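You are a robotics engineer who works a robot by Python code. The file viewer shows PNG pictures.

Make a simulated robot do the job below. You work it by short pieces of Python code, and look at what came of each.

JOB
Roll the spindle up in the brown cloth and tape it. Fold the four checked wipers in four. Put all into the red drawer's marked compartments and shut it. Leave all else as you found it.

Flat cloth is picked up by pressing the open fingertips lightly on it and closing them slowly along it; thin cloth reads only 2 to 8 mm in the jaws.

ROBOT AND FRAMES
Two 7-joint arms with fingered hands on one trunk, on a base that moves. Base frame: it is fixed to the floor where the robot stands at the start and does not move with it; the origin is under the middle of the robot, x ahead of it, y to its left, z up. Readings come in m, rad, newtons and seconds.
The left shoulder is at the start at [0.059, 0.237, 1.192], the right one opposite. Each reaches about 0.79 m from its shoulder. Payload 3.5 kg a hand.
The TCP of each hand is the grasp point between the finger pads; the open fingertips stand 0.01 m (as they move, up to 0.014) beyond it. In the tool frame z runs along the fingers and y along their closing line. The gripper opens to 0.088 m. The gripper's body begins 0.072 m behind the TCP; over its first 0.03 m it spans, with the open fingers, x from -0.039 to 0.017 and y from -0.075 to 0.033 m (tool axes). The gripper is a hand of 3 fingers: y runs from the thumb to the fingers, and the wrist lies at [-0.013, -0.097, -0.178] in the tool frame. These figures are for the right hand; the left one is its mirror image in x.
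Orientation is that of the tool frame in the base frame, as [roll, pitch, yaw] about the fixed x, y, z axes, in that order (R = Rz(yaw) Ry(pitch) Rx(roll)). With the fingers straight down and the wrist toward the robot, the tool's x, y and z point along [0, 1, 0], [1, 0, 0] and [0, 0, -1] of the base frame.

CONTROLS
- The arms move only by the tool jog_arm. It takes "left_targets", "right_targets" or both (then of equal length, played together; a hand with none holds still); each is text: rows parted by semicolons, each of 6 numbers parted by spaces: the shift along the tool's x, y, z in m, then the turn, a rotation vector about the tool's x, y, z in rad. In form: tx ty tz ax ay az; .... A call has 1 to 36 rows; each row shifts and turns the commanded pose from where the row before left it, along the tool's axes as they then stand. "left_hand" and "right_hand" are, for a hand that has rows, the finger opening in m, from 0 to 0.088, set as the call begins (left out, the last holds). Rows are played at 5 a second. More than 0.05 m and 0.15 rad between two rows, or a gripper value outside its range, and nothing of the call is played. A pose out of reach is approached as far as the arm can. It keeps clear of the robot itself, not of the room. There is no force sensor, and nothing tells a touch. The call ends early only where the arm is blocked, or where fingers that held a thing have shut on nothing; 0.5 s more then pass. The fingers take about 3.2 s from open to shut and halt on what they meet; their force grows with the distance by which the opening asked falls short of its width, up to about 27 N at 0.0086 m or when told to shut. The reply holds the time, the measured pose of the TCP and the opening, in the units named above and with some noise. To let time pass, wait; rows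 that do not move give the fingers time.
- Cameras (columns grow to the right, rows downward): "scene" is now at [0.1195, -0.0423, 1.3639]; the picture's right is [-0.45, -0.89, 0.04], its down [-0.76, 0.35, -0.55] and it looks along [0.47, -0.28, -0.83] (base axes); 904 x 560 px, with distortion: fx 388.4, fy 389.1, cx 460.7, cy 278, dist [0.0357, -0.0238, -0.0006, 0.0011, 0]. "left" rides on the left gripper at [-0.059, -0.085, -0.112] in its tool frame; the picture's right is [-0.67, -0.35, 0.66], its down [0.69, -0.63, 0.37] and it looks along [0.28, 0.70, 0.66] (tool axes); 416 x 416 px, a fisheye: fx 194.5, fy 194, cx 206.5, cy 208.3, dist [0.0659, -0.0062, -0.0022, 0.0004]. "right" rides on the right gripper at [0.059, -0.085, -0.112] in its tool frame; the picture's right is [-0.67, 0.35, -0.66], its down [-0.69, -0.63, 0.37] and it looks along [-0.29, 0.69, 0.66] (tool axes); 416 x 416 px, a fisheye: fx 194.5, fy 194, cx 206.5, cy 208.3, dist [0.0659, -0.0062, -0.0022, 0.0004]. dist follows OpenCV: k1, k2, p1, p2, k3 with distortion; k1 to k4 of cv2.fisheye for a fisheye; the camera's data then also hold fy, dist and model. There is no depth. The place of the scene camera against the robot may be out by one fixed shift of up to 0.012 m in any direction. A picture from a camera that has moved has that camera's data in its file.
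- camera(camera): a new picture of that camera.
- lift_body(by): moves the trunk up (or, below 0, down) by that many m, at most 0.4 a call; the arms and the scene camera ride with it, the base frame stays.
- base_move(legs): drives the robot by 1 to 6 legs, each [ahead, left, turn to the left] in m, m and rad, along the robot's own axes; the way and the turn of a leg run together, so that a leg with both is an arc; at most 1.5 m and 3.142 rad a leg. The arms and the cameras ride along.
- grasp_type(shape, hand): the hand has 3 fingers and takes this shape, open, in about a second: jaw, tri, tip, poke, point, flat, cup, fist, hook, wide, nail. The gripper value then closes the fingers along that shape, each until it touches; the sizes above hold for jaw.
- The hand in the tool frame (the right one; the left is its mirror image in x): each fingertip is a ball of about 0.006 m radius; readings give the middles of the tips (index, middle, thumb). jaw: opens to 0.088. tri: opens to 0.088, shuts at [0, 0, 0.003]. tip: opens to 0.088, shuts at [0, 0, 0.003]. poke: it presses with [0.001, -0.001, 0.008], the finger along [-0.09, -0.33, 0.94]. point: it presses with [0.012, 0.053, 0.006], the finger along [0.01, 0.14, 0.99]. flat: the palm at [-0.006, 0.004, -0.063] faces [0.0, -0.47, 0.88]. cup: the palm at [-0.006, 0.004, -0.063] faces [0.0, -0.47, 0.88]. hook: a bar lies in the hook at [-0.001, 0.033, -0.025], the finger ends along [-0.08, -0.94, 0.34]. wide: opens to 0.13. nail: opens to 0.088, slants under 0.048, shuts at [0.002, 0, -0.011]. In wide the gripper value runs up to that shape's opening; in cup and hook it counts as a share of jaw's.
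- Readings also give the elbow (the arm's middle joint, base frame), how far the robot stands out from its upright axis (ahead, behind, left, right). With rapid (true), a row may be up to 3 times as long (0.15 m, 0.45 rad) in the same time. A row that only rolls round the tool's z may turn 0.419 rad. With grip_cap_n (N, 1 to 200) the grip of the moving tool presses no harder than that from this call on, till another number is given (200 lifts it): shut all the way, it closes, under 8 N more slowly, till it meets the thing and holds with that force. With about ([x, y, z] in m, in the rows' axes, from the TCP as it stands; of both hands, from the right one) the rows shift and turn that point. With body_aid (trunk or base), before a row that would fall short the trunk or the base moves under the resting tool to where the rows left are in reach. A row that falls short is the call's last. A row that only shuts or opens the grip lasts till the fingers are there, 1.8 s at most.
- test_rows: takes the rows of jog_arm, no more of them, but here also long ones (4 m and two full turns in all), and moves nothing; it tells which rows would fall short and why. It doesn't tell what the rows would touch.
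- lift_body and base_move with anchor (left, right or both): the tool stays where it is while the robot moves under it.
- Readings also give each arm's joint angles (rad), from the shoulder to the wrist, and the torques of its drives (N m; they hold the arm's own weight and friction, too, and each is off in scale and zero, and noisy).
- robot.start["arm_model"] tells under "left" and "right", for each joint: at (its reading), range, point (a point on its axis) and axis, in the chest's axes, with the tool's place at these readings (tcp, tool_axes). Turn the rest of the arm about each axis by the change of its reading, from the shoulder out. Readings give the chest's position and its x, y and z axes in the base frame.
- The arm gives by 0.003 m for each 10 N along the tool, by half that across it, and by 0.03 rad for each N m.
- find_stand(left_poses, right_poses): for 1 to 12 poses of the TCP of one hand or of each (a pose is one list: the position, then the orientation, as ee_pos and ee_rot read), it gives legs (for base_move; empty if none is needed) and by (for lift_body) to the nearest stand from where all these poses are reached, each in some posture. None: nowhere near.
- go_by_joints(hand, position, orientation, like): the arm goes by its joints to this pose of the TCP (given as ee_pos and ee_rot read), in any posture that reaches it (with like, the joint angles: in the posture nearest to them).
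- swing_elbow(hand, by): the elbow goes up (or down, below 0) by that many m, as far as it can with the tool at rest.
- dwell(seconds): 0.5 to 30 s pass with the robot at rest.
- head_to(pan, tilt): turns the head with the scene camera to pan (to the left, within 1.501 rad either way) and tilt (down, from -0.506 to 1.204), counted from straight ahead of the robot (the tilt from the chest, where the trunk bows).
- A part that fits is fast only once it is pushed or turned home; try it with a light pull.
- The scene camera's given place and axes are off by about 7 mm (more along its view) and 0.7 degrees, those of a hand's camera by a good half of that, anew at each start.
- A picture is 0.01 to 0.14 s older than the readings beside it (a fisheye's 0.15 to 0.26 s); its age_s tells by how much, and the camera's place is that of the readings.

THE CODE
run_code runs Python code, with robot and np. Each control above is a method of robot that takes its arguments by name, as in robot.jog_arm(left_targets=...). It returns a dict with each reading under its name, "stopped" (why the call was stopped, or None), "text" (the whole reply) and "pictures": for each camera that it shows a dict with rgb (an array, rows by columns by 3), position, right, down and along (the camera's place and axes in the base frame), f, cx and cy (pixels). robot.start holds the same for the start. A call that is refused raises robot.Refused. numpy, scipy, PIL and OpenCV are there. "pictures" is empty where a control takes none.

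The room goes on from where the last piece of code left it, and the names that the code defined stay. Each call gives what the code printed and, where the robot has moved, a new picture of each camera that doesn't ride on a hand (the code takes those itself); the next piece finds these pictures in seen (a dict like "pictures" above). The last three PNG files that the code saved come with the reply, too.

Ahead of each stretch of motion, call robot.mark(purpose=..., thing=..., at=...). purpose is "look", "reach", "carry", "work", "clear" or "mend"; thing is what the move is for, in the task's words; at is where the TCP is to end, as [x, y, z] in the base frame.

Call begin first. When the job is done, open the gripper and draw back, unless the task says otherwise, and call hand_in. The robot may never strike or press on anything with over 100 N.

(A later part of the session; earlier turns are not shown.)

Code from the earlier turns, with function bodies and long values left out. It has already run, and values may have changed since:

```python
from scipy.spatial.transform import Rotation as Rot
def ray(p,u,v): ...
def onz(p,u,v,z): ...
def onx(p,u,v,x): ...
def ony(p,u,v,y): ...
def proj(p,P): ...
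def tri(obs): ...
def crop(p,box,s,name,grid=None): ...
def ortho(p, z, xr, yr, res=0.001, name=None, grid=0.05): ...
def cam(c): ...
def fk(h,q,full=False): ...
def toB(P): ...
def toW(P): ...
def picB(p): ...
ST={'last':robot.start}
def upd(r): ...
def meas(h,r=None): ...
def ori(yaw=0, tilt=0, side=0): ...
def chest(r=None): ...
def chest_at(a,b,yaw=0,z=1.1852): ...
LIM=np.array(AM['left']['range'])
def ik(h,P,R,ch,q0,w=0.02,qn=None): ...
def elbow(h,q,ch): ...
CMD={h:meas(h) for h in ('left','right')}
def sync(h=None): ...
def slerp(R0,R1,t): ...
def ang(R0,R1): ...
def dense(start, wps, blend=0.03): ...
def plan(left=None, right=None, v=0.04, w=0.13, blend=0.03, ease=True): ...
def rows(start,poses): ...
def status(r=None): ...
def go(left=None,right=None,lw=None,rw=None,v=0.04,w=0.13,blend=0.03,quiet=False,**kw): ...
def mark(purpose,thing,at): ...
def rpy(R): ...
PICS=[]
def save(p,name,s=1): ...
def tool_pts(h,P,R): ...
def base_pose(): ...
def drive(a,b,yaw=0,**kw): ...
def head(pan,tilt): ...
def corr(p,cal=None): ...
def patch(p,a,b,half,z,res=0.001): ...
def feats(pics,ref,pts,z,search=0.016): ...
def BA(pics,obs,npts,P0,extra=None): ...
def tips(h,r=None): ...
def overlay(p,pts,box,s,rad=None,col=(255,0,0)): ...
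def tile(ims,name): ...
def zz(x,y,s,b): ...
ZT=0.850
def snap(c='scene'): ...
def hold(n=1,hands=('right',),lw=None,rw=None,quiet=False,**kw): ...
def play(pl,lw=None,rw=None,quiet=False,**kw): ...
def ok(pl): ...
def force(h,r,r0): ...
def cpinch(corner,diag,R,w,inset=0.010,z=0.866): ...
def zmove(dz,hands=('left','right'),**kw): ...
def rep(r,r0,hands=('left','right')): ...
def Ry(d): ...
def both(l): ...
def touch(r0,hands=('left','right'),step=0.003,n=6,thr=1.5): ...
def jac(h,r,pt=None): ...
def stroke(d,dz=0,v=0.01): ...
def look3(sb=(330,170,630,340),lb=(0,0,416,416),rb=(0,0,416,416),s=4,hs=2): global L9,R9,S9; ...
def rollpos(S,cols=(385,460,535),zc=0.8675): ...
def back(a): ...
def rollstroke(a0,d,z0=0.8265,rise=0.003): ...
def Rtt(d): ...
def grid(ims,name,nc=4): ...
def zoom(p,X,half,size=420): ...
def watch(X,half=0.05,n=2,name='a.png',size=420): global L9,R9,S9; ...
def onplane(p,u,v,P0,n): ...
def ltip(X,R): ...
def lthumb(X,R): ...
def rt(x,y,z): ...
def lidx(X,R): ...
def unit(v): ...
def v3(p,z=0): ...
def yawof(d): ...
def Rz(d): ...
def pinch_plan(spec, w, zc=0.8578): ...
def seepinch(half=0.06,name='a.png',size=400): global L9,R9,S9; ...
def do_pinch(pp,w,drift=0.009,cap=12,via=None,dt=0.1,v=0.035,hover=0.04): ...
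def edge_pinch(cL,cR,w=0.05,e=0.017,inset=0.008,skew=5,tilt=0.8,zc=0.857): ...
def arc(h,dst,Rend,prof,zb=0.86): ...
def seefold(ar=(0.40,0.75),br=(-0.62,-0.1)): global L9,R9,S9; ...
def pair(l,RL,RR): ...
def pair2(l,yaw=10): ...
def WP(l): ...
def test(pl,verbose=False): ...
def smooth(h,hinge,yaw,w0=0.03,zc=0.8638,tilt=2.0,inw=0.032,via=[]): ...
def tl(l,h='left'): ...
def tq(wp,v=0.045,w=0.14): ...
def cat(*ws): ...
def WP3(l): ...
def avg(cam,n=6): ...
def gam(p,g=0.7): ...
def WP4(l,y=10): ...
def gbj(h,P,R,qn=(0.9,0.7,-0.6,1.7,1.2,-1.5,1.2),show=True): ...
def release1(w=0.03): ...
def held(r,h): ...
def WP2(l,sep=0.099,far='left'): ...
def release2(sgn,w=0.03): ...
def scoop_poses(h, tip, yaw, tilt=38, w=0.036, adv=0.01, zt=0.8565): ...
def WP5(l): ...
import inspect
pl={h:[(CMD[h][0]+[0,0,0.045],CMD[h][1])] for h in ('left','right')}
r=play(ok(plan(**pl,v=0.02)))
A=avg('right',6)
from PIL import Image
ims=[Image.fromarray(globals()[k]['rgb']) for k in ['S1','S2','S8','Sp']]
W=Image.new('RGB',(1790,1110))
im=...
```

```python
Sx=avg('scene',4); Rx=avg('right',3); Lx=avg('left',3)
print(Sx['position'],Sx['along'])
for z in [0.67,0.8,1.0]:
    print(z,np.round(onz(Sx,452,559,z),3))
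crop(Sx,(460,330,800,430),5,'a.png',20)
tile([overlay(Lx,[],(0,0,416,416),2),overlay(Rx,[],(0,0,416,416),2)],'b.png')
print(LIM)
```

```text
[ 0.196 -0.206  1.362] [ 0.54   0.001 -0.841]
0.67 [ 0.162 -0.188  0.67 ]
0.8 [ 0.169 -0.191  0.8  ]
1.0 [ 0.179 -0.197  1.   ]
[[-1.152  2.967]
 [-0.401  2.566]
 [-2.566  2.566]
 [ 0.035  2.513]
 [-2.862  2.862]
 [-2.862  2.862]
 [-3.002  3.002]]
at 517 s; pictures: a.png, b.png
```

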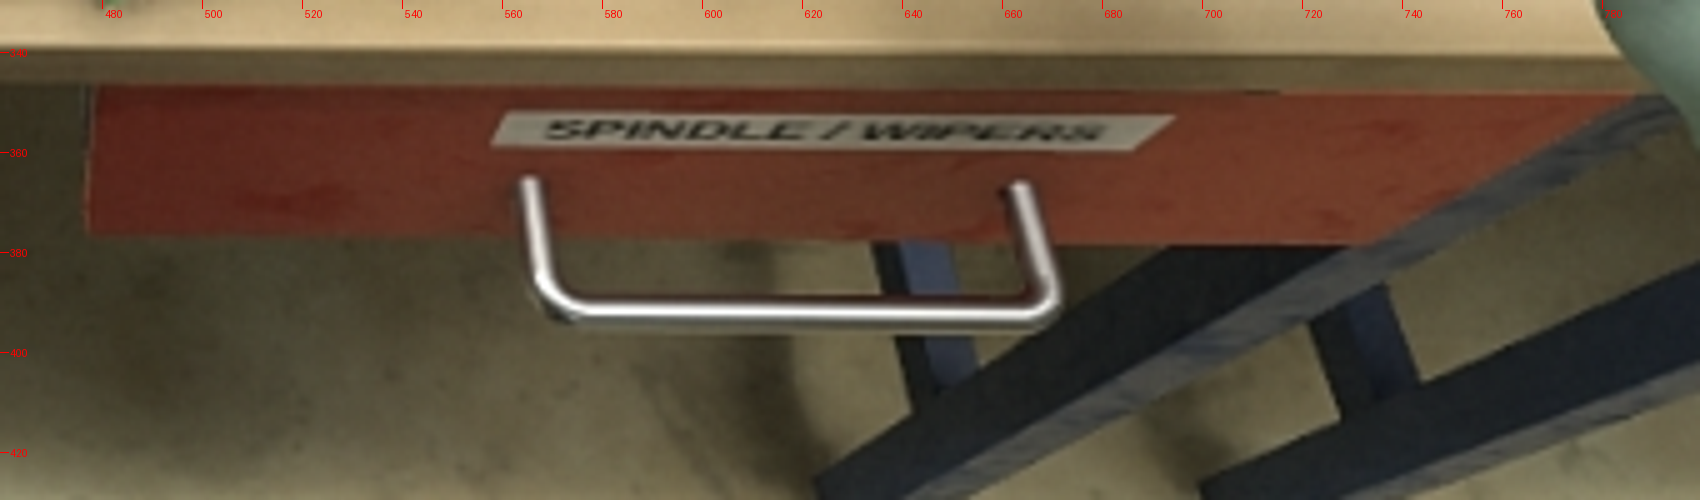

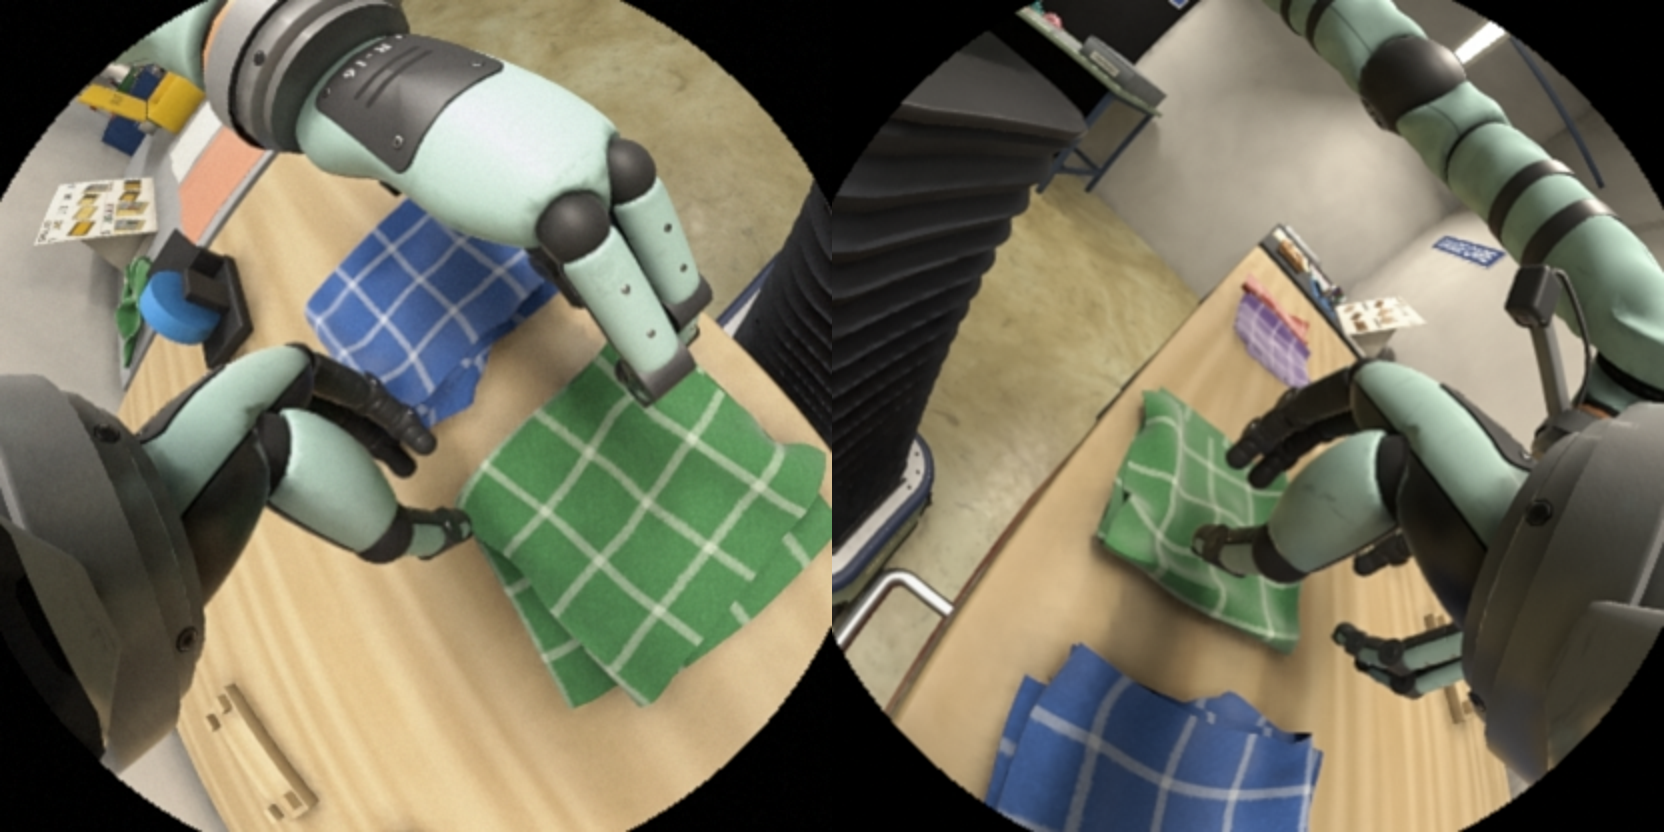

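```python
print('post',tri([(Sx,565.5,365.5),(Rx,59,305)]))
print('corner',tri([(Sx,570,389.5),(Rx,34,288)]))
for u,v in [(580,392),(620,392.5),(660,392.5),(663.5,366.5),(668.5,389)]: print((u,v),onz(Sx,u,v,0.738).round(4))
for u,v in [(478,347),(477,376),(735,378.5),(783,348.5)]: print((u,v),onx(Sx,u,v,0.43).round(4))
# column silhouettes
a0,b0,y0=base_pose()
for p,pts in [(Rx,[(101,90),(85,120),(68,158),(52,190),(42,218),(126,65)]),(Lx,[(407,92),(392,125),(374,165)])]:
    for u,v in pts:
        o,d=ray(p,u,v); t=((np.array([a0,b0])-o[:2])@d[:2])/(d[:2]@d[:2]); X=o+t*d
        print((X[:2]-[a0,b0]).round(3),round(X[2],2),'dist',np.linalg.norm(X[:2]-[a0,b0]).round(3))
print(len(PICS))
# search stored hand pictures which look at the column
sel=[]
for i,p in enumerate(PICS):
    if p['cam']=='scene': continue
    st=p['state']; 
    if 'robot x, y, heading' not in st: continue
    bx=toB([*st['robot x, y, heading'][:2],0.75]); d=bx-p['position']; c=d@p['along']/np.linalg.norm(d)
    if c>0.55: sel.append((i,p['cam'],round(c,2),(p['position']-bx).round(2)))
print(len(sel)); print(sel[::3])
```

```text
post (array([ 0.423, -0.377,  0.737]), [0.0001, 0.0001])
corner (array([ 0.385, -0.379,  0.733]), [0.0009, 0.0009])
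(580, 392) [ 0.379 -0.393  0.738]
(620, 392.5) [ 0.378 -0.456  0.738]
(660, 392.5) [ 0.377 -0.519  0.738]
(663.5, 366.5) [ 0.42  -0.537  0.738]
(668.5, 389) [ 0.383 -0.534  0.738]
(478, 347) [ 0.43  -0.231  0.802]
(477, 376) [ 0.43  -0.233  0.667]
(735, 378.5) [ 0.43  -0.712  0.642]
(783, 348.5) [ 0.43  -0.703  0.785]
[0.17  0.093] 0.86 dist 0.194
[0.175 0.093] 0.79 dist 0.198
[0.182 0.093] 0.68 dist 0.205
[0.178 0.093] 0.56 dist 0.2
[0.178 0.093] 0.41 dist 0.201
[0.182 0.093] 0.93 dist 0.204
[ 0.029 -0.163] 0.63 dist 0.165
[ 0.027 -0.16 ] 0.46 dist 0.163
[ 0.017 -0.141] 0.12 dist 0.142
427
2
[(221, 'right', np.float64(0.64), array([ 0.32, -0.27,  0.28]))]
at 517 s; pictures: none, as the robot has not moved
```

```python
def chest_at(a,b,yaw,dz=0):
    a0,b0,y0=base_pose(); c,Rc=chest()
    R0=Rot.from_euler('z',y0).as_matrix(); R1=Rot.from_euler('z',np.radians(yaw)).as_matrix()
    return np.array([a,b,dz])+R1@R0.T@(c-[a0,b0,0]), R1@R0.T@Rc
QN=np.array((0.9,0.7,-0.6,1.7,1.2,-1.5,1.2))
def reach(h,P,R,st,q0=None):
    q,e1,e2=ik(h,P,R,chest_at(*st),QN if q0 is None else q0); return q,e1,e2
for st in [(0.15,0.01,-60),(0.15,0.01,-45),(0.12,0.0,-70)]:
    print(st)
    q=None
    for a in [0.378,0.28,0.18,0.08,0.0]:
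        q,e1,e2=reach('right',[a,-0.456,0.738],ori(0,40),st,q); print(' h',a,q.round(2),round(e1,3),round(e2,3))
    for h,P,yw in [('left',[0.58,-0.535,0.86],-118),('right',[0.48,-0.535,0.86],-62),('left',[0.58,-0.34,0.86],-118),('right',[0.48,-0.34,0.86],-62),('left',[0.3,-0.45,0.70],-118),('right',[0.2,-0.45,0.70],-62),('left',[0.3,-0.65,0.70],-118),('right',[0.2,-0.65,0.70],-62)]:
        q,e1,e2=reach(h,P,ori(yw,1),st); print(' ',h,P,q.round(2),round(e1,3),round(e2,3))
```

```text
(0.15, 0.01, -60)
 h 0.378 [ 0.76  0.57 -1.26  1.11  0.19  0.5   0.45] 0.0 0.001
 h 0.28 [ 0.62  0.81 -1.23  1.32  0.17  0.57  0.38] 0.0 0.0
 h 0.18 [ 0.49  1.02 -1.21  1.41  0.13  0.76  0.3 ] 0.0 0.0
 h 0.08 [ 0.37  1.17 -1.21  1.37  0.05  1.03  0.21] 0.0 0.0
 h 0.0 [ 0.29  1.24 -1.22  1.24 -0.03  1.29  0.12] 0.0 0.0
  left [0.58, -0.535, 0.86] [ 1.34  0.21 -0.43  0.2   1.58 -1.13 -0.78] 0.007 0.032
  right [0.48, -0.535, 0.86] [ 1.19  0.15 -0.89  0.92  0.76 -1.38  1.4 ] 0.0 0.0
  left [0.58, -0.34, 0.86] [ 0.62  0.74 -0.43  1.62  1.59 -1.39 -0.11] 0.0 0.0
  right [0.48, -0.34, 0.86] [ 0.93 -0.04 -0.95  1.44  0.7  -2.    1.88] 0.0 0.0
  left [0.3, -0.45, 0.7] [ 0.88  0.1  -1.11  0.99  0.95 -0.74  0.19] 0.0 0.0
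  right [0.2, -0.45, 0.7] [ 0.32  0.67 -0.84  1.8   0.35 -1.26  1.48] 0.0 0.0
  left [0.3, -0.65, 0.7] [ 1.23 -0.24 -1.32  0.2   1.65 -0.32 -0.45] 0.102 0.218
  right [0.2, -0.65, 0.7] [ 0.7   0.63 -0.79  1.04  0.7  -0.76  0.89] 0.0 0.0
(0.15, 0.01, -45)
 h 0.378 [ 0.42  0.8  -0.95  1.38  0.25  0.4   0.34] 0.0 0.001
 h 0.28 [ 0.22  0.99 -0.89  1.51  0.23  0.55  0.26] 0.0 0.0
 h 0.18 [ 0.02  1.14 -0.84  1.53  0.19  0.79  0.17] 0.0 0.0
 h 0.08 [-0.15  1.24 -0.82  1.44  0.1   1.1   0.06] 0.0 0.0
 h 0.0 [-0.24  1.27 -0.83  1.28 -0.    1.39 -0.03] 0.0 0.0
  left [0.58, -0.535, 0.86] [ 1.44 -0.01 -0.94  0.2   1.92 -0.9  -0.85] 0.045 0.177
  right [0.48, -0.535, 0.86] [ 0.94  0.49 -0.74  1.36  0.81 -1.64  1.59] 0.0 0.0
  left [0.58, -0.34, 0.86] [ 0.89  0.41 -0.56  1.29  1.57 -1.45 -0.26] 0.0 0.0
  right [0.48, -0.34, 0.86] [ 0.7   0.12 -0.75  1.71  0.67 -2.23  1.96] 0.0 0.0
  left [0.3, -0.45, 0.7] [ 1.08 -0.39 -1.02  0.27  1.35 -0.6  -0.54] 0.002 0.006
  right [0.2, -0.45, 0.7] [ 0.02  0.83 -0.65  1.96  0.27 -1.27  1.64] 0.0 0.0
  left [0.3, -0.65, 0.7] [ 1.28 -0.39 -1.56  0.27  1.72 -0.25 -0.41] 0.148 0.286
  right [0.2, -0.65, 0.7] [ 0.35  0.9  -0.57  1.33  0.64 -0.8   1.09] 0.0 0.0
(0.12, 0.0, -70)
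 h 0.378 [ 0.96  0.24 -1.44  0.74  0.15  0.63  0.52] 0.0 0.001
 h 0.28 [ 0.84  0.56 -1.41  1.11  0.15  0.6   0.45] 0.0 0.0
 h 0.18 [ 0.74  0.8  -1.4   1.28  0.11  0.71  0.39] 0.0 0.0
 h 0.08 [ 0.66  1.   -1.41  1.31  0.05  0.93  0.31] 0.0 0.0
 h 0.0 [ 0.59  1.1  -1.42  1.24 -0.03  1.16  0.23] 0.0 0.0
  left [0.58, -0.535, 0.86] [ 1.02  0.53 -0.33  0.73  1.56 -1.32 -0.5 ] 0.0 0.001
  right [0.48, -0.535, 0.86] [ 1.5  -0.28 -1.11  0.2   0.93 -0.92  1.13] 0.012 0.044
  left [0.58, -0.34, 0.86] [ 0.33  0.88 -0.15  1.72  1.66 -1.41 -0.16] 0.0 0.0
  right [0.48, -0.34, 0.86] [ 1.14 -0.28 -1.05  1.05  0.68 -1.73  1.78] 0.0 0.0
  left [0.3, -0.45, 0.7] [ 0.75  0.4  -1.06  1.3   0.87 -0.79  0.38] 0.0 0.0
  right [0.2, -0.45, 0.7] [ 0.52  0.47 -0.99  1.61  0.37 -1.26  1.42] 0.0 0.0
  left [0.3, -0.65, 0.7] [ 1.18 -0.06 -1.13  0.2   1.67 -0.4  -0.56] 0.062 0.15
  right [0.2, -0.65, 0.7] [ 0.95  0.31 -0.92  0.65  0.76 -0.65  0.73] 0.0 0.0
at 517 s; pictures: none, as the robot has not moved
```

```python
mark('clear','green checked wiper',[0.47,0.02,1.0])
wp=dict(left=[([0.56,-0.28,0.97],ori(-80,-10)),([0.47,0.02,1.0],ori(-58,3))],right=[([0.477,-0.336,0.94],ori(80,16)),([0.477,-0.336,0.95],ori(62,12))])
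print(tq(wp))
r=play(ok(plan(**wp,v=0.045,w=0.14)),rw=0.04,lw=0.036)
mark('reach','red drawer',[0.245,-0.425,0.95])
r=drive(0.15,0.01,-60)
print(r['text'])
```

```text
(10, 'OK')
every row is in reach
left [0.47 0.02 1.  ] dP [-0.4  0.1  0.4] dR 0.002 w 0.0344 elb [0.226 0.315 1.242] q [1.246, 1.599, -1.25, 2.203, 1.939, -0.747, -0.003]
right [ 0.476 -0.335  0.951] dP [-1.1  1.2  1.1] dR 0.004 w 0.0389 elb [ 0.23  -0.635  0.989] q [0.459, 0.787, -0.3, 2.157, 1.611, -1.44, 0.175]
base [ 0.053 -0.201] -0.2 chest [ 0.058 -0.199  1.185] t 520.2 stopped None
left [ 0.548 -0.237  1.001] dP [0. 0. 0.] dR 0.000 w 0.0344 elb [0.682 0.122 1.242] q [1.246, 1.6, -1.248, 2.206, 1.939, -0.747, -0.002]
right [ 0.244 -0.421  0.951] dP [0. 0. 0.] dR 0.000 w 0.0389 elb [-0.138 -0.357  0.989] q [0.461, 0.787, -0.3, 2.157, 1.613, -1.44, 0.175]
base [0.155 0.016] -59.9 chest [0.153 0.009 1.185] t 523.4 stopped None
time_s: 523.4
left_ee_pos: [0.5768, -0.1557, 1.0009]
left_ee_rot: [3.093, 0.0, -0.346]
left_width: 0.0344
left_shape: jaw
left_fingertips: [[-0.0055, 0.0251, 0.0032], [0.0099, 0.024, 0.0044], [-0.0008, -0.0255, 0.0017]]
left_joint angles: [1.246, 1.6, -1.248, 2.206, 1.939, -0.747, -0.002]
left_joint torques: [8.26, 6.23, 5.61, -0.27, 0.07, 0.35, 0.02]
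left_elbow: [0.657, 0.219, 1.242]
right_ee_pos: [0.3027, -0.381, 0.9506]
right_ee_rot: [2.934, 0.0, 1.754]
right_width: 0.0389
right_shape: jaw
right_fingertips: [[0.005, 0.0259, 0.0032], [-0.0092, 0.0258, 0.0029], [-0.0003, -0.0277, 0.0021]]
right_joint angles: [0.461, 0.787, -0.3, 2.157, 1.613, -1.44, 0.175]
right_joint torques: [8.36, 6.47, 3.9, 2.41, 0.09, 0.41, 0.06]
right_elbow: [-0.085, -0.373, 0.989]
trunk travel left (down, up): [-0.261, 0.194]
robot x, y, heading: [0.1506, 0.0385, -0.901]
stands out: [0.46, 0.26, 0.59, 0.51]
chest position: [0.1502, 0.031, 1.185]
chest axes: [[0.6164, -0.7807, -0.1027], [0.7849, 0.6197, 0.0004], [0.0633, -0.0809, 0.9947]]
head pan, tilt: [0.002, 0.899]
at 523 s; pictures: scene
```

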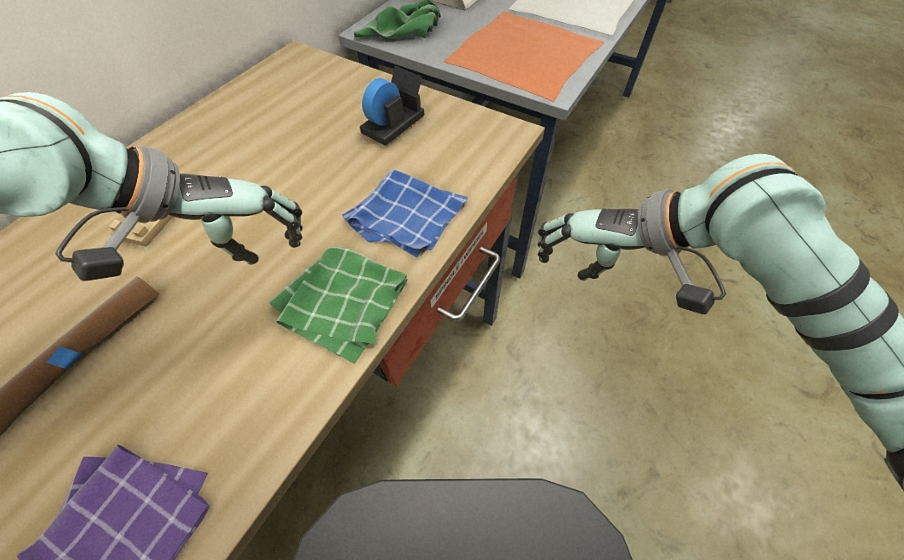

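```python
Sy=avg('scene',4)
crop(Sy,(370,200,540,400),5,'a.png',20)
ortho(Sy,ZT+0.003,(0.36,0.86),(-0.85,0.15),0.0008,'c.png',0.05)
print(proj(Sy,[[0.423,-0.377,0.737],[0.42,-0.537,0.738],[0.378,-0.456,0.738],[0.383,-0.379,0.736]]).round(1))
for t in [25,32,40]:
    R=ori(0,t); P=np.array([0.378,-0.456,0.738])
    wp=dict(right=[(P-R[:,2]*0.07,R),(P,R),(P-[0.35,0,0],R)])
    print(t,tq(wp))
    pl=plan(**wp,v=0.045,w=0.14); q=np.array(ST['last']['right_joint angles'])
    for i,(Pp,Rr) in enumerate(pl['right']):
        q,e1,e2=ik('right',Pp,Rr,chest(),q)
        if i%2==0: print(Pp.round(3),q.round(2),round(e1,3))
```

```text
[[437.2 307.9]
 [479.7 247.1]
 [479.3 285.7]
 [456.7 316.9]]
25 (15, 'OK')
[ 0.256 -0.425  0.934] [ 0.44  0.73 -0.31  2.1   1.56 -1.39  0.09] 0.0
[ 0.303 -0.441  0.866] [ 0.39  0.52 -0.35  1.85  1.42 -1.19 -0.23] 0.0
[ 0.349 -0.455  0.797] [ 0.41  0.34 -0.36  1.51  1.44 -0.98 -0.62] 0.0
[ 0.343 -0.456  0.738] [ 0.39  0.28 -0.33  1.31  1.54 -0.91 -0.92] 0.0
[ 0.259 -0.456  0.738] [ 0.22  0.41 -0.26  1.47  1.68 -0.99 -0.96] 0.0
[ 0.175 -0.456  0.738] [ 0.07  0.53 -0.15  1.55  1.87 -1.09 -1.06] 0.0
[ 0.091 -0.456  0.738] [-0.05  0.62 -0.03  1.54  2.07 -1.21 -1.17] 0.0
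[ 0.028 -0.456  0.738] [-0.13  0.68  0.06  1.48  2.23 -1.33 -1.26] 0.0
32 (15, 'OK')
[ 0.255 -0.425  0.933] [ 0.42  0.72 -0.3   2.1   1.56 -1.38  0.07] 0.0
[ 0.299 -0.441  0.864] [ 0.34  0.51 -0.31  1.84  1.47 -1.14 -0.34] 0.0
[ 0.343 -0.455  0.794] [ 0.35  0.3  -0.27  1.48  1.59 -0.96 -0.85] 0.0
[ 0.341 -0.456  0.738] [ 0.35  0.21 -0.22  1.25  1.7  -0.95 -1.15] 0.0
[ 0.258 -0.456  0.738] [ 0.19  0.34 -0.16  1.4   1.84 -1.05 -1.16] 0.0
[ 0.174 -0.456  0.738] [ 0.06  0.45 -0.06  1.47  2.02 -1.17 -1.21] 0.0
[ 0.091 -0.456  0.738] [-0.05  0.55  0.05  1.45  2.21 -1.32 -1.28] 0.0
[ 0.028 -0.456  0.738] [-0.11  0.62  0.12  1.38  2.36 -1.45 -1.34] 0.0
40 (14, 'OK')
[ 0.255 -0.425  0.931] [ 0.4   0.72 -0.29  2.1   1.56 -1.36  0.04] 0.0
[ 0.298 -0.442  0.854] [ 0.28  0.45 -0.26  1.8   1.55 -1.07 -0.53] 0.0
[ 0.344 -0.456  0.779] [ 0.31  0.19 -0.15  1.34  1.8  -1.01 -1.18] 0.0
[ 0.32  -0.456  0.738] [ 0.29  0.17 -0.09  1.21  1.91 -1.08 -1.36] 0.0
[ 0.23  -0.456  0.738] [ 0.14  0.3  -0.02  1.33  2.06 -1.21 -1.34] 0.0
[ 0.14  -0.456  0.738] [ 0.02  0.42  0.07  1.36  2.25 -1.37 -1.35] 0.0
[ 0.05  -0.456  0.738] [-0.06  0.53  0.16  1.29  2.45 -1.55 -1.39] 0.0
at 523 s; pictures: scene, a.png, c.png
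```

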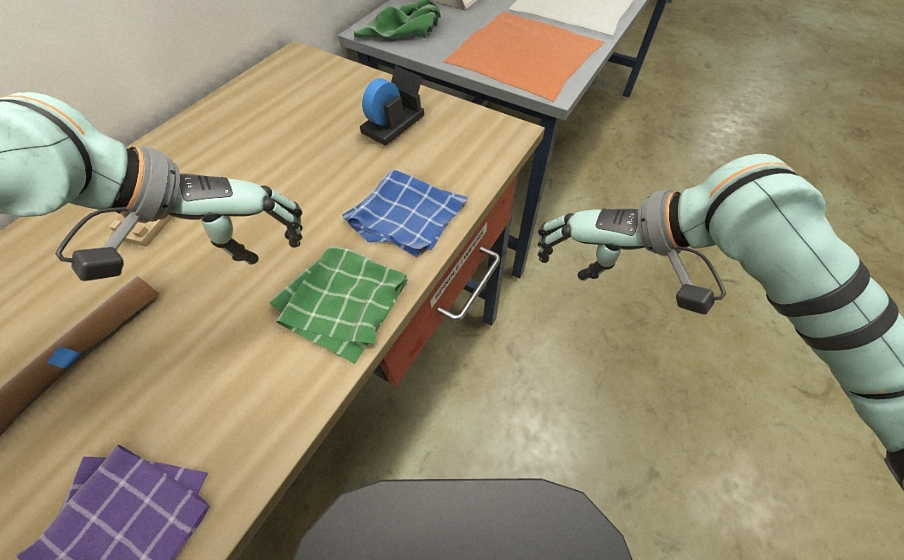

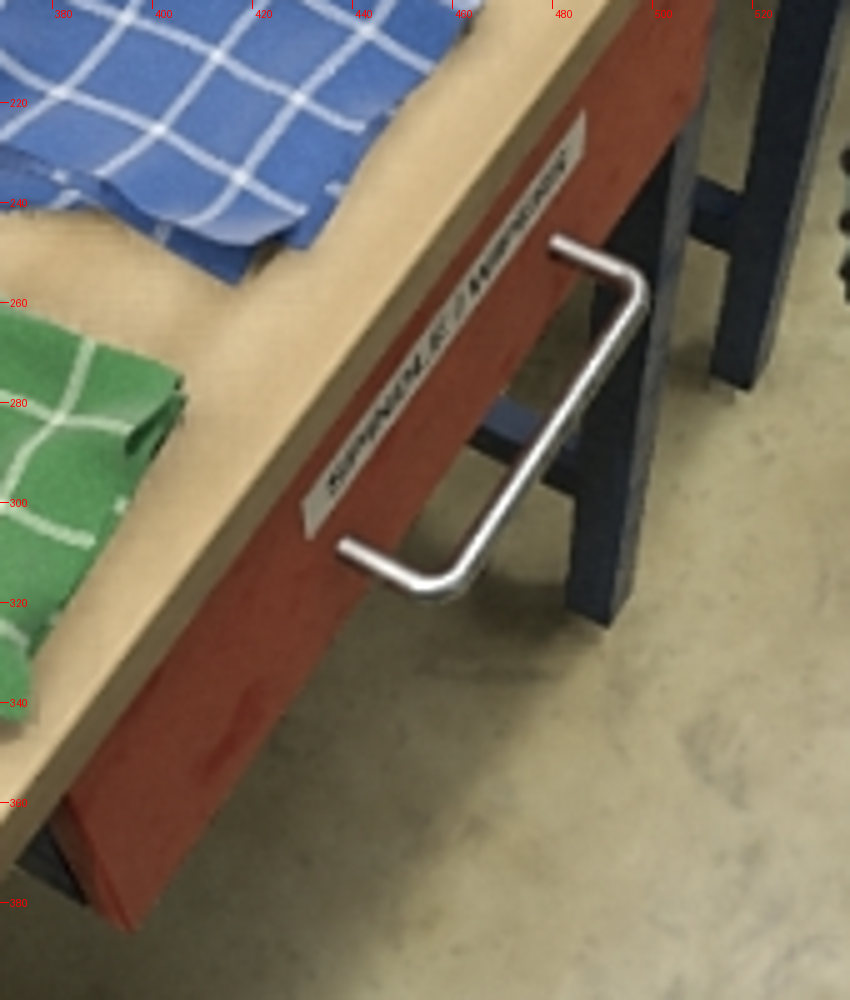

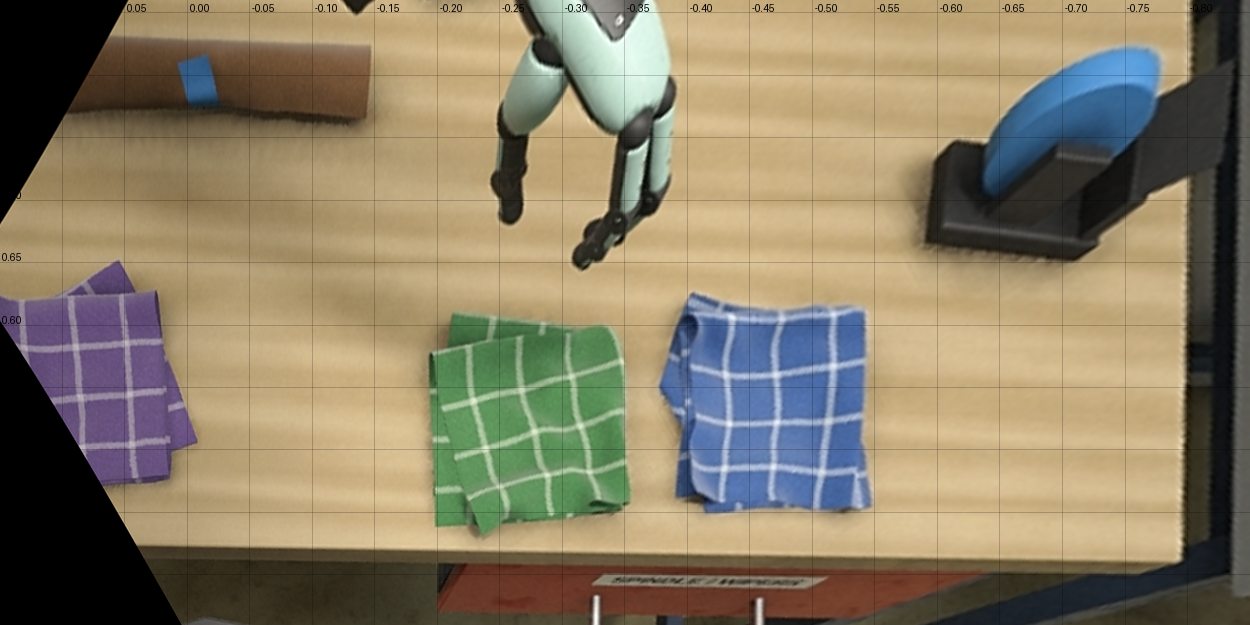

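```python
BAR=np.array([0.378,-0.456,0.7375]); DAX=np.array([-1,0.016,0]); DAX/=np.linalg.norm(DAX)
RH=ori(-0.9,35); PH=BAR+RH[:,2]*0.007
mark('reach','red drawer',PH)
r=play(ok(plan(right=[(PH-RH[:,2]*0.085,RH),(PH-RH[:,2]*0.035,RH)],v=[0.04,0.025],w=0.14)),rw=0.036,grip_cap_n=200)
Rx=snap('right'); Sz=snap()
pts=[BAR+[0,d,0] for d in (-0.06,-0.03,0,0.03,0.06)]
tile([overlay(Rx,pts,(60,60,360,360),3,rad=0.006),overlay(Sz,pts,(400,200,600,400),4.5,rad=0.006)],'b.png')
```

```text
every row is in reach
left [ 0.549 -0.236  1.001] dP [ 0.8  0.9 -0.2] dR 0.002 w 0.0344 elb [0.682 0.123 1.242] q [1.248, 1.602, -1.248, 2.206, 1.939, -0.749, 0.0]
right [ 0.361 -0.456  0.76 ] dP [-0.7 -0.1 -0.4] dR 0.002 w 0.0375 elb [-0.023 -0.266  0.903] q [0.365, 0.222, -0.265, 1.299, 1.71, -0.88, -1.121]
base [0.154 0.016] -59.9 chest [0.154 0.01  1.185] t 526.2 stopped None
at 526 s; pictures: scene, b.png
```

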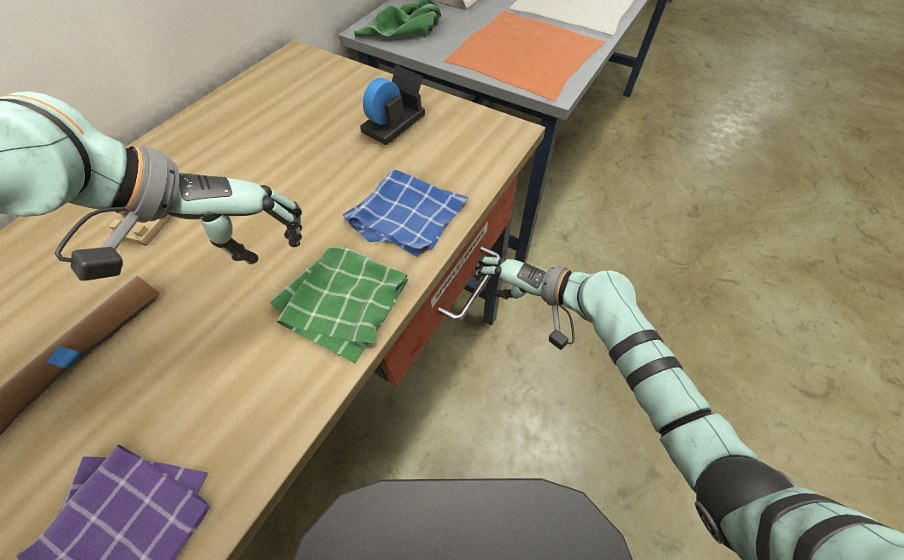

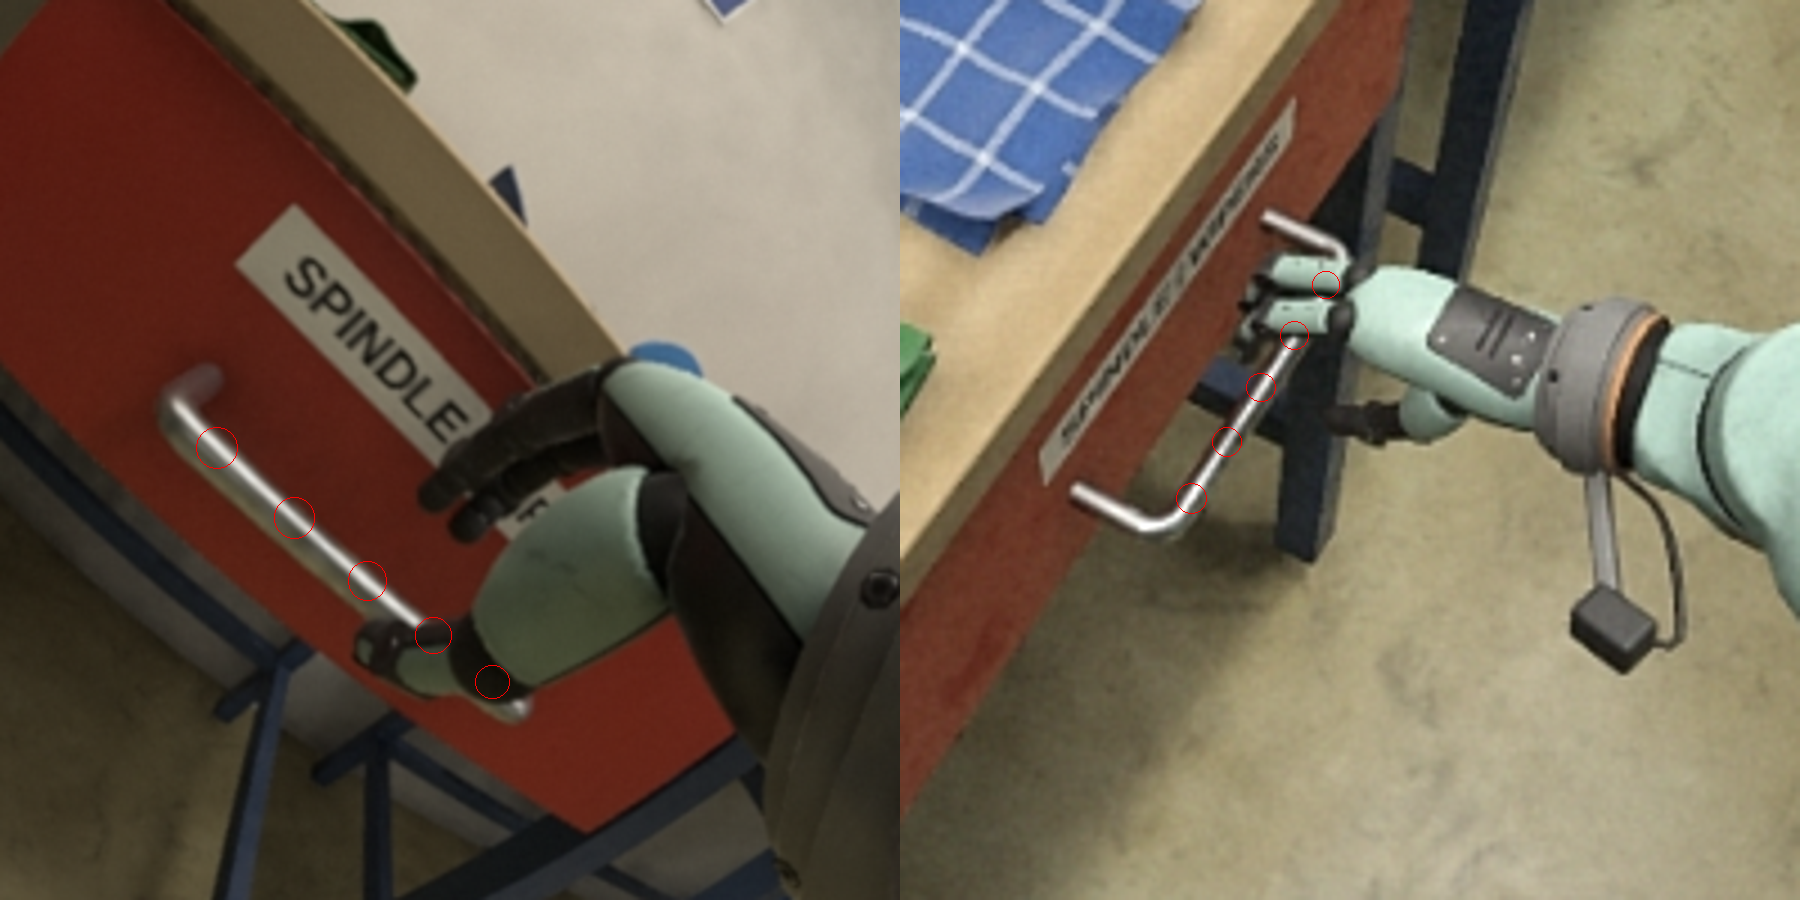

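```python
BAR[2]=0.7357; PH=BAR+RH[:,2]*0.007
r0=play(ok(plan(right=[(PH,RH)],v=0.018)),quiet=True)
r=hold(1,rw=0.0); rep(r,r0,['right']); print(r['right_fingertips'])
mark('work','red drawer',PH+DAX*0.3)
r=play(plan(right=[(PH+DAX*0.02,RH)],v=0.008)); rep(r,r0,['right']); print(r['right_fingertips'])
Rx=snap('right'); Sz=snap()
tile([overlay(Rx,[],(60,60,360,360),3),overlay(Sz,[],(400,200,600,400),4.4)],'b.png')
```

```text
every row is in reach
left [ 0.55  -0.237  1.001] dP [ 1.5  0.3 -0.3] dR 0.003 w 0.0344 elb [0.682 0.123 1.242] q [1.248, 1.604, -1.248, 2.211, 1.937, -0.747, 0.002]
right [ 0.383 -0.457  0.727] dP [ 0.5 -0.4 -3.5] dR 0.005 w 0.0022 elb [ 0.004 -0.273  0.909] q [0.436, 0.169, -0.29, 1.089, 1.817, -0.826, -1.325]
base [0.155 0.016] -59.9 chest [0.155 0.008 1.185] t 529.9 stopped None
right cmd 0.7300 meas 0.7265 F [ 3.2 -1.3 -9.3] dt [ 2.56 -0.63  1.27  2.82  1.12  0.1   0.02] [0.003 0.001 0.001]
[[0.004, 0.0044, 0.0031], [-0.0076, 0.0038, 0.0008], [0.001, -0.0032, 0.0011]]
left [ 0.55  -0.237  1.   ] dP [ 1.4  0.4 -0.4] dR 0.002 w 0.0344 elb [0.682 0.123 1.242] q [1.246, 1.604, -1.248, 2.21, 1.937, -0.747, 0.0]
right [ 0.363 -0.456  0.726] dP [ 0.6 -0.5 -3.6] dR 0.003 w 0.002 elb [-0.017 -0.272  0.907] q [0.398, 0.223, -0.316, 1.147, 1.857, -0.822, -1.318]
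base [0.154 0.016] -59.9 chest [0.155 0.008 1.185] t 530.9 stopped None
right cmd 0.7300 meas 0.7264 F [  6.2  -0.5 -10.2] dt [ 2.93  1.26  2.14  2.16  1.09  0.14 -0.04] [0.003 0.002 0.001]
[[0.004, 0.0044, 0.0031], [-0.0077, 0.0034, 0.0021], [0.001, -0.0032, 0.0011]]
at 531 s; pictures: scene, b.png
```

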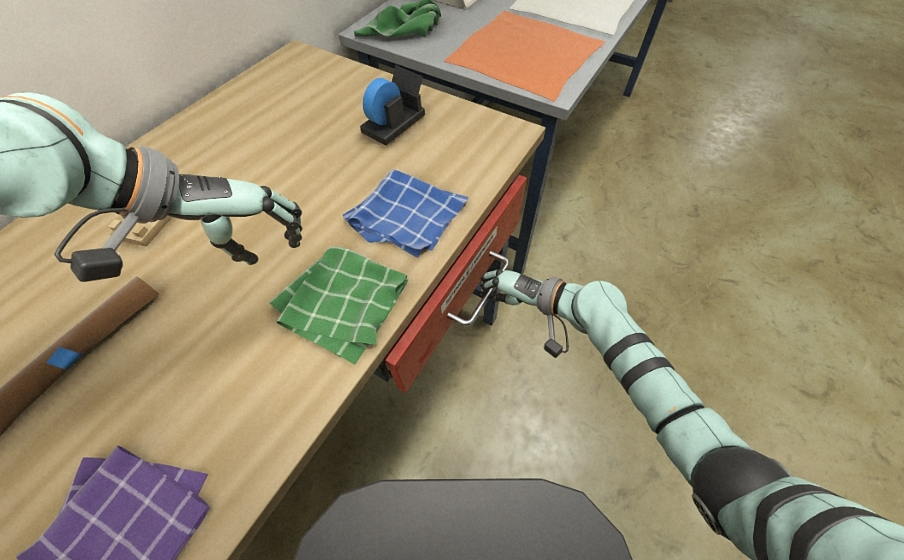

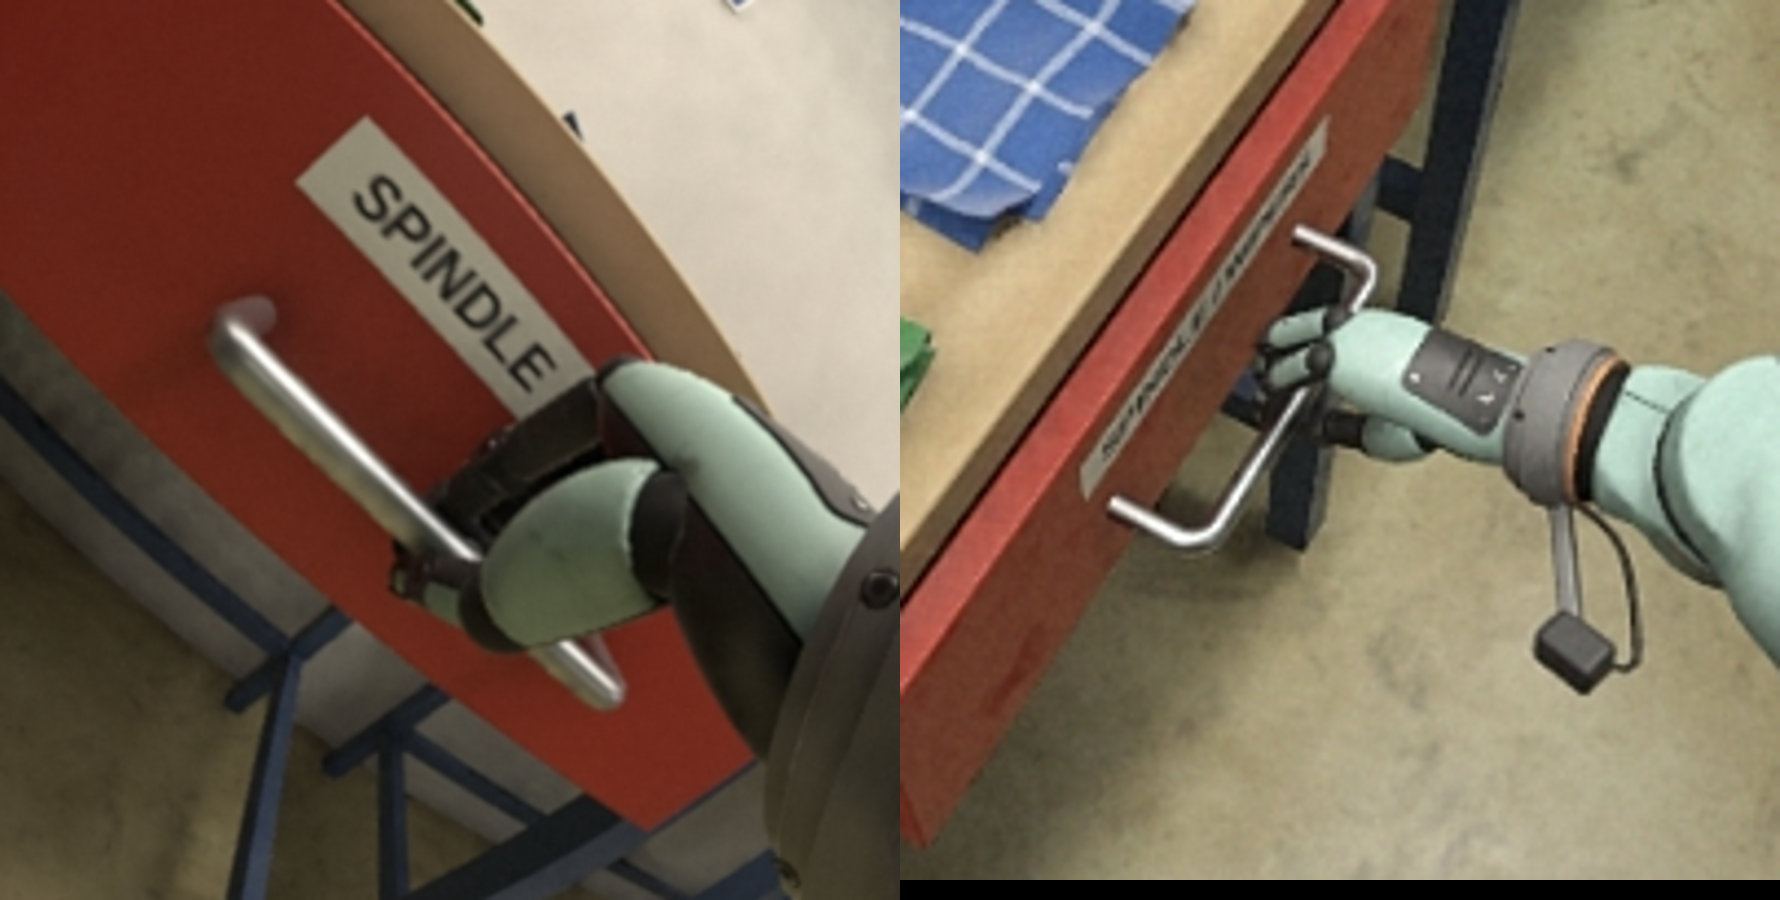

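```python
PH=PH-[0,0,0.003]
r=play(ok(plan(right=[(PH+DAX*0.04,RH),(PH+DAX*0.20,RH)],v=0.022))); rep(r,r0,['right'])
Sz=avg('scene',3); crop(Sz,(360,150,720,520),3,'a.png',20)
```

```text
every row is in reach
left [ 0.549 -0.237  1.001] dP [ 0.5  0.4 -0.2] dR 0.000 w 0.0344 elb [0.682 0.122 1.242] q [1.246, 1.6, -1.248, 2.206, 1.939, -0.747, -0.002]
right [ 0.182 -0.453  0.726] dP [ 0.1 -0.5 -1.5] dR 0.003 w 0.002 elb [-0.142 -0.23   0.912] q [0.066, 0.48, -0.145, 1.41, 2.133, -1.075, -1.358]
base [0.154 0.016] -59.9 chest [0.154 0.009 1.185] t 533.3 stopped None
right cmd 0.7270 meas 0.7255 F [ 12.9  -2.  -10.6] dt [-2.76  5.76  2.54  0.37  0.91 -0.09 -0.05] [0.003 0.002 0.001]
at 533 s; pictures: scene, a.png
```

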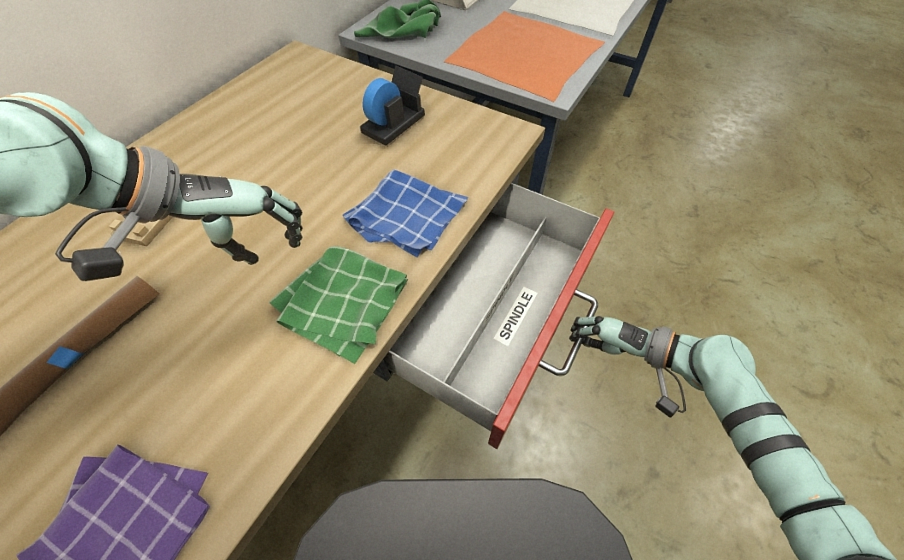

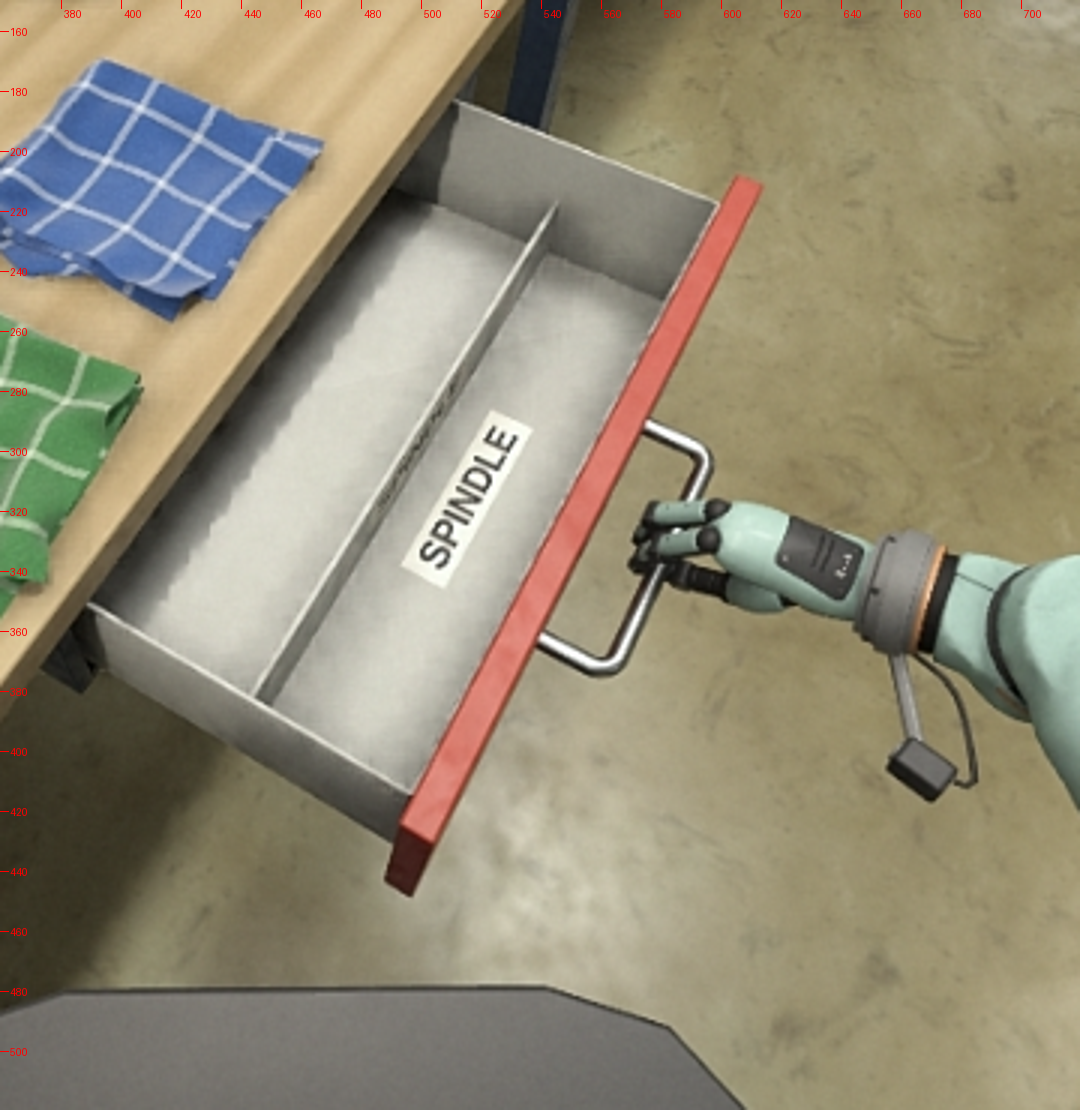

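```python
def lag(r): return float((CMD['right'][0]-meas('right',r)[0])@DAX)
r=play(ok(plan(right=[(PH+DAX*0.275,RH)],v=0.016)),quiet=True); print(lag(r),r['right_width']); rep(r,r0,['right'])
Sz=avg('scene',3); crop(Sz,(360,150,720,520),3,'a.png',20)
Rx=avg('right',3); save(Rx,'b.png',2.5)
```

```text
every row is in reach
-0.0002975400585857729 0.0017
right cmd 0.7270 meas 0.7255 F [ 15.   -0.9 -11.6] dt [-3.87  7.79  3.46 -0.26  0.9   0.08 -0.08] [0.003 0.002 0.001]
at 535 s; pictures: scene, a.png, b.png
```

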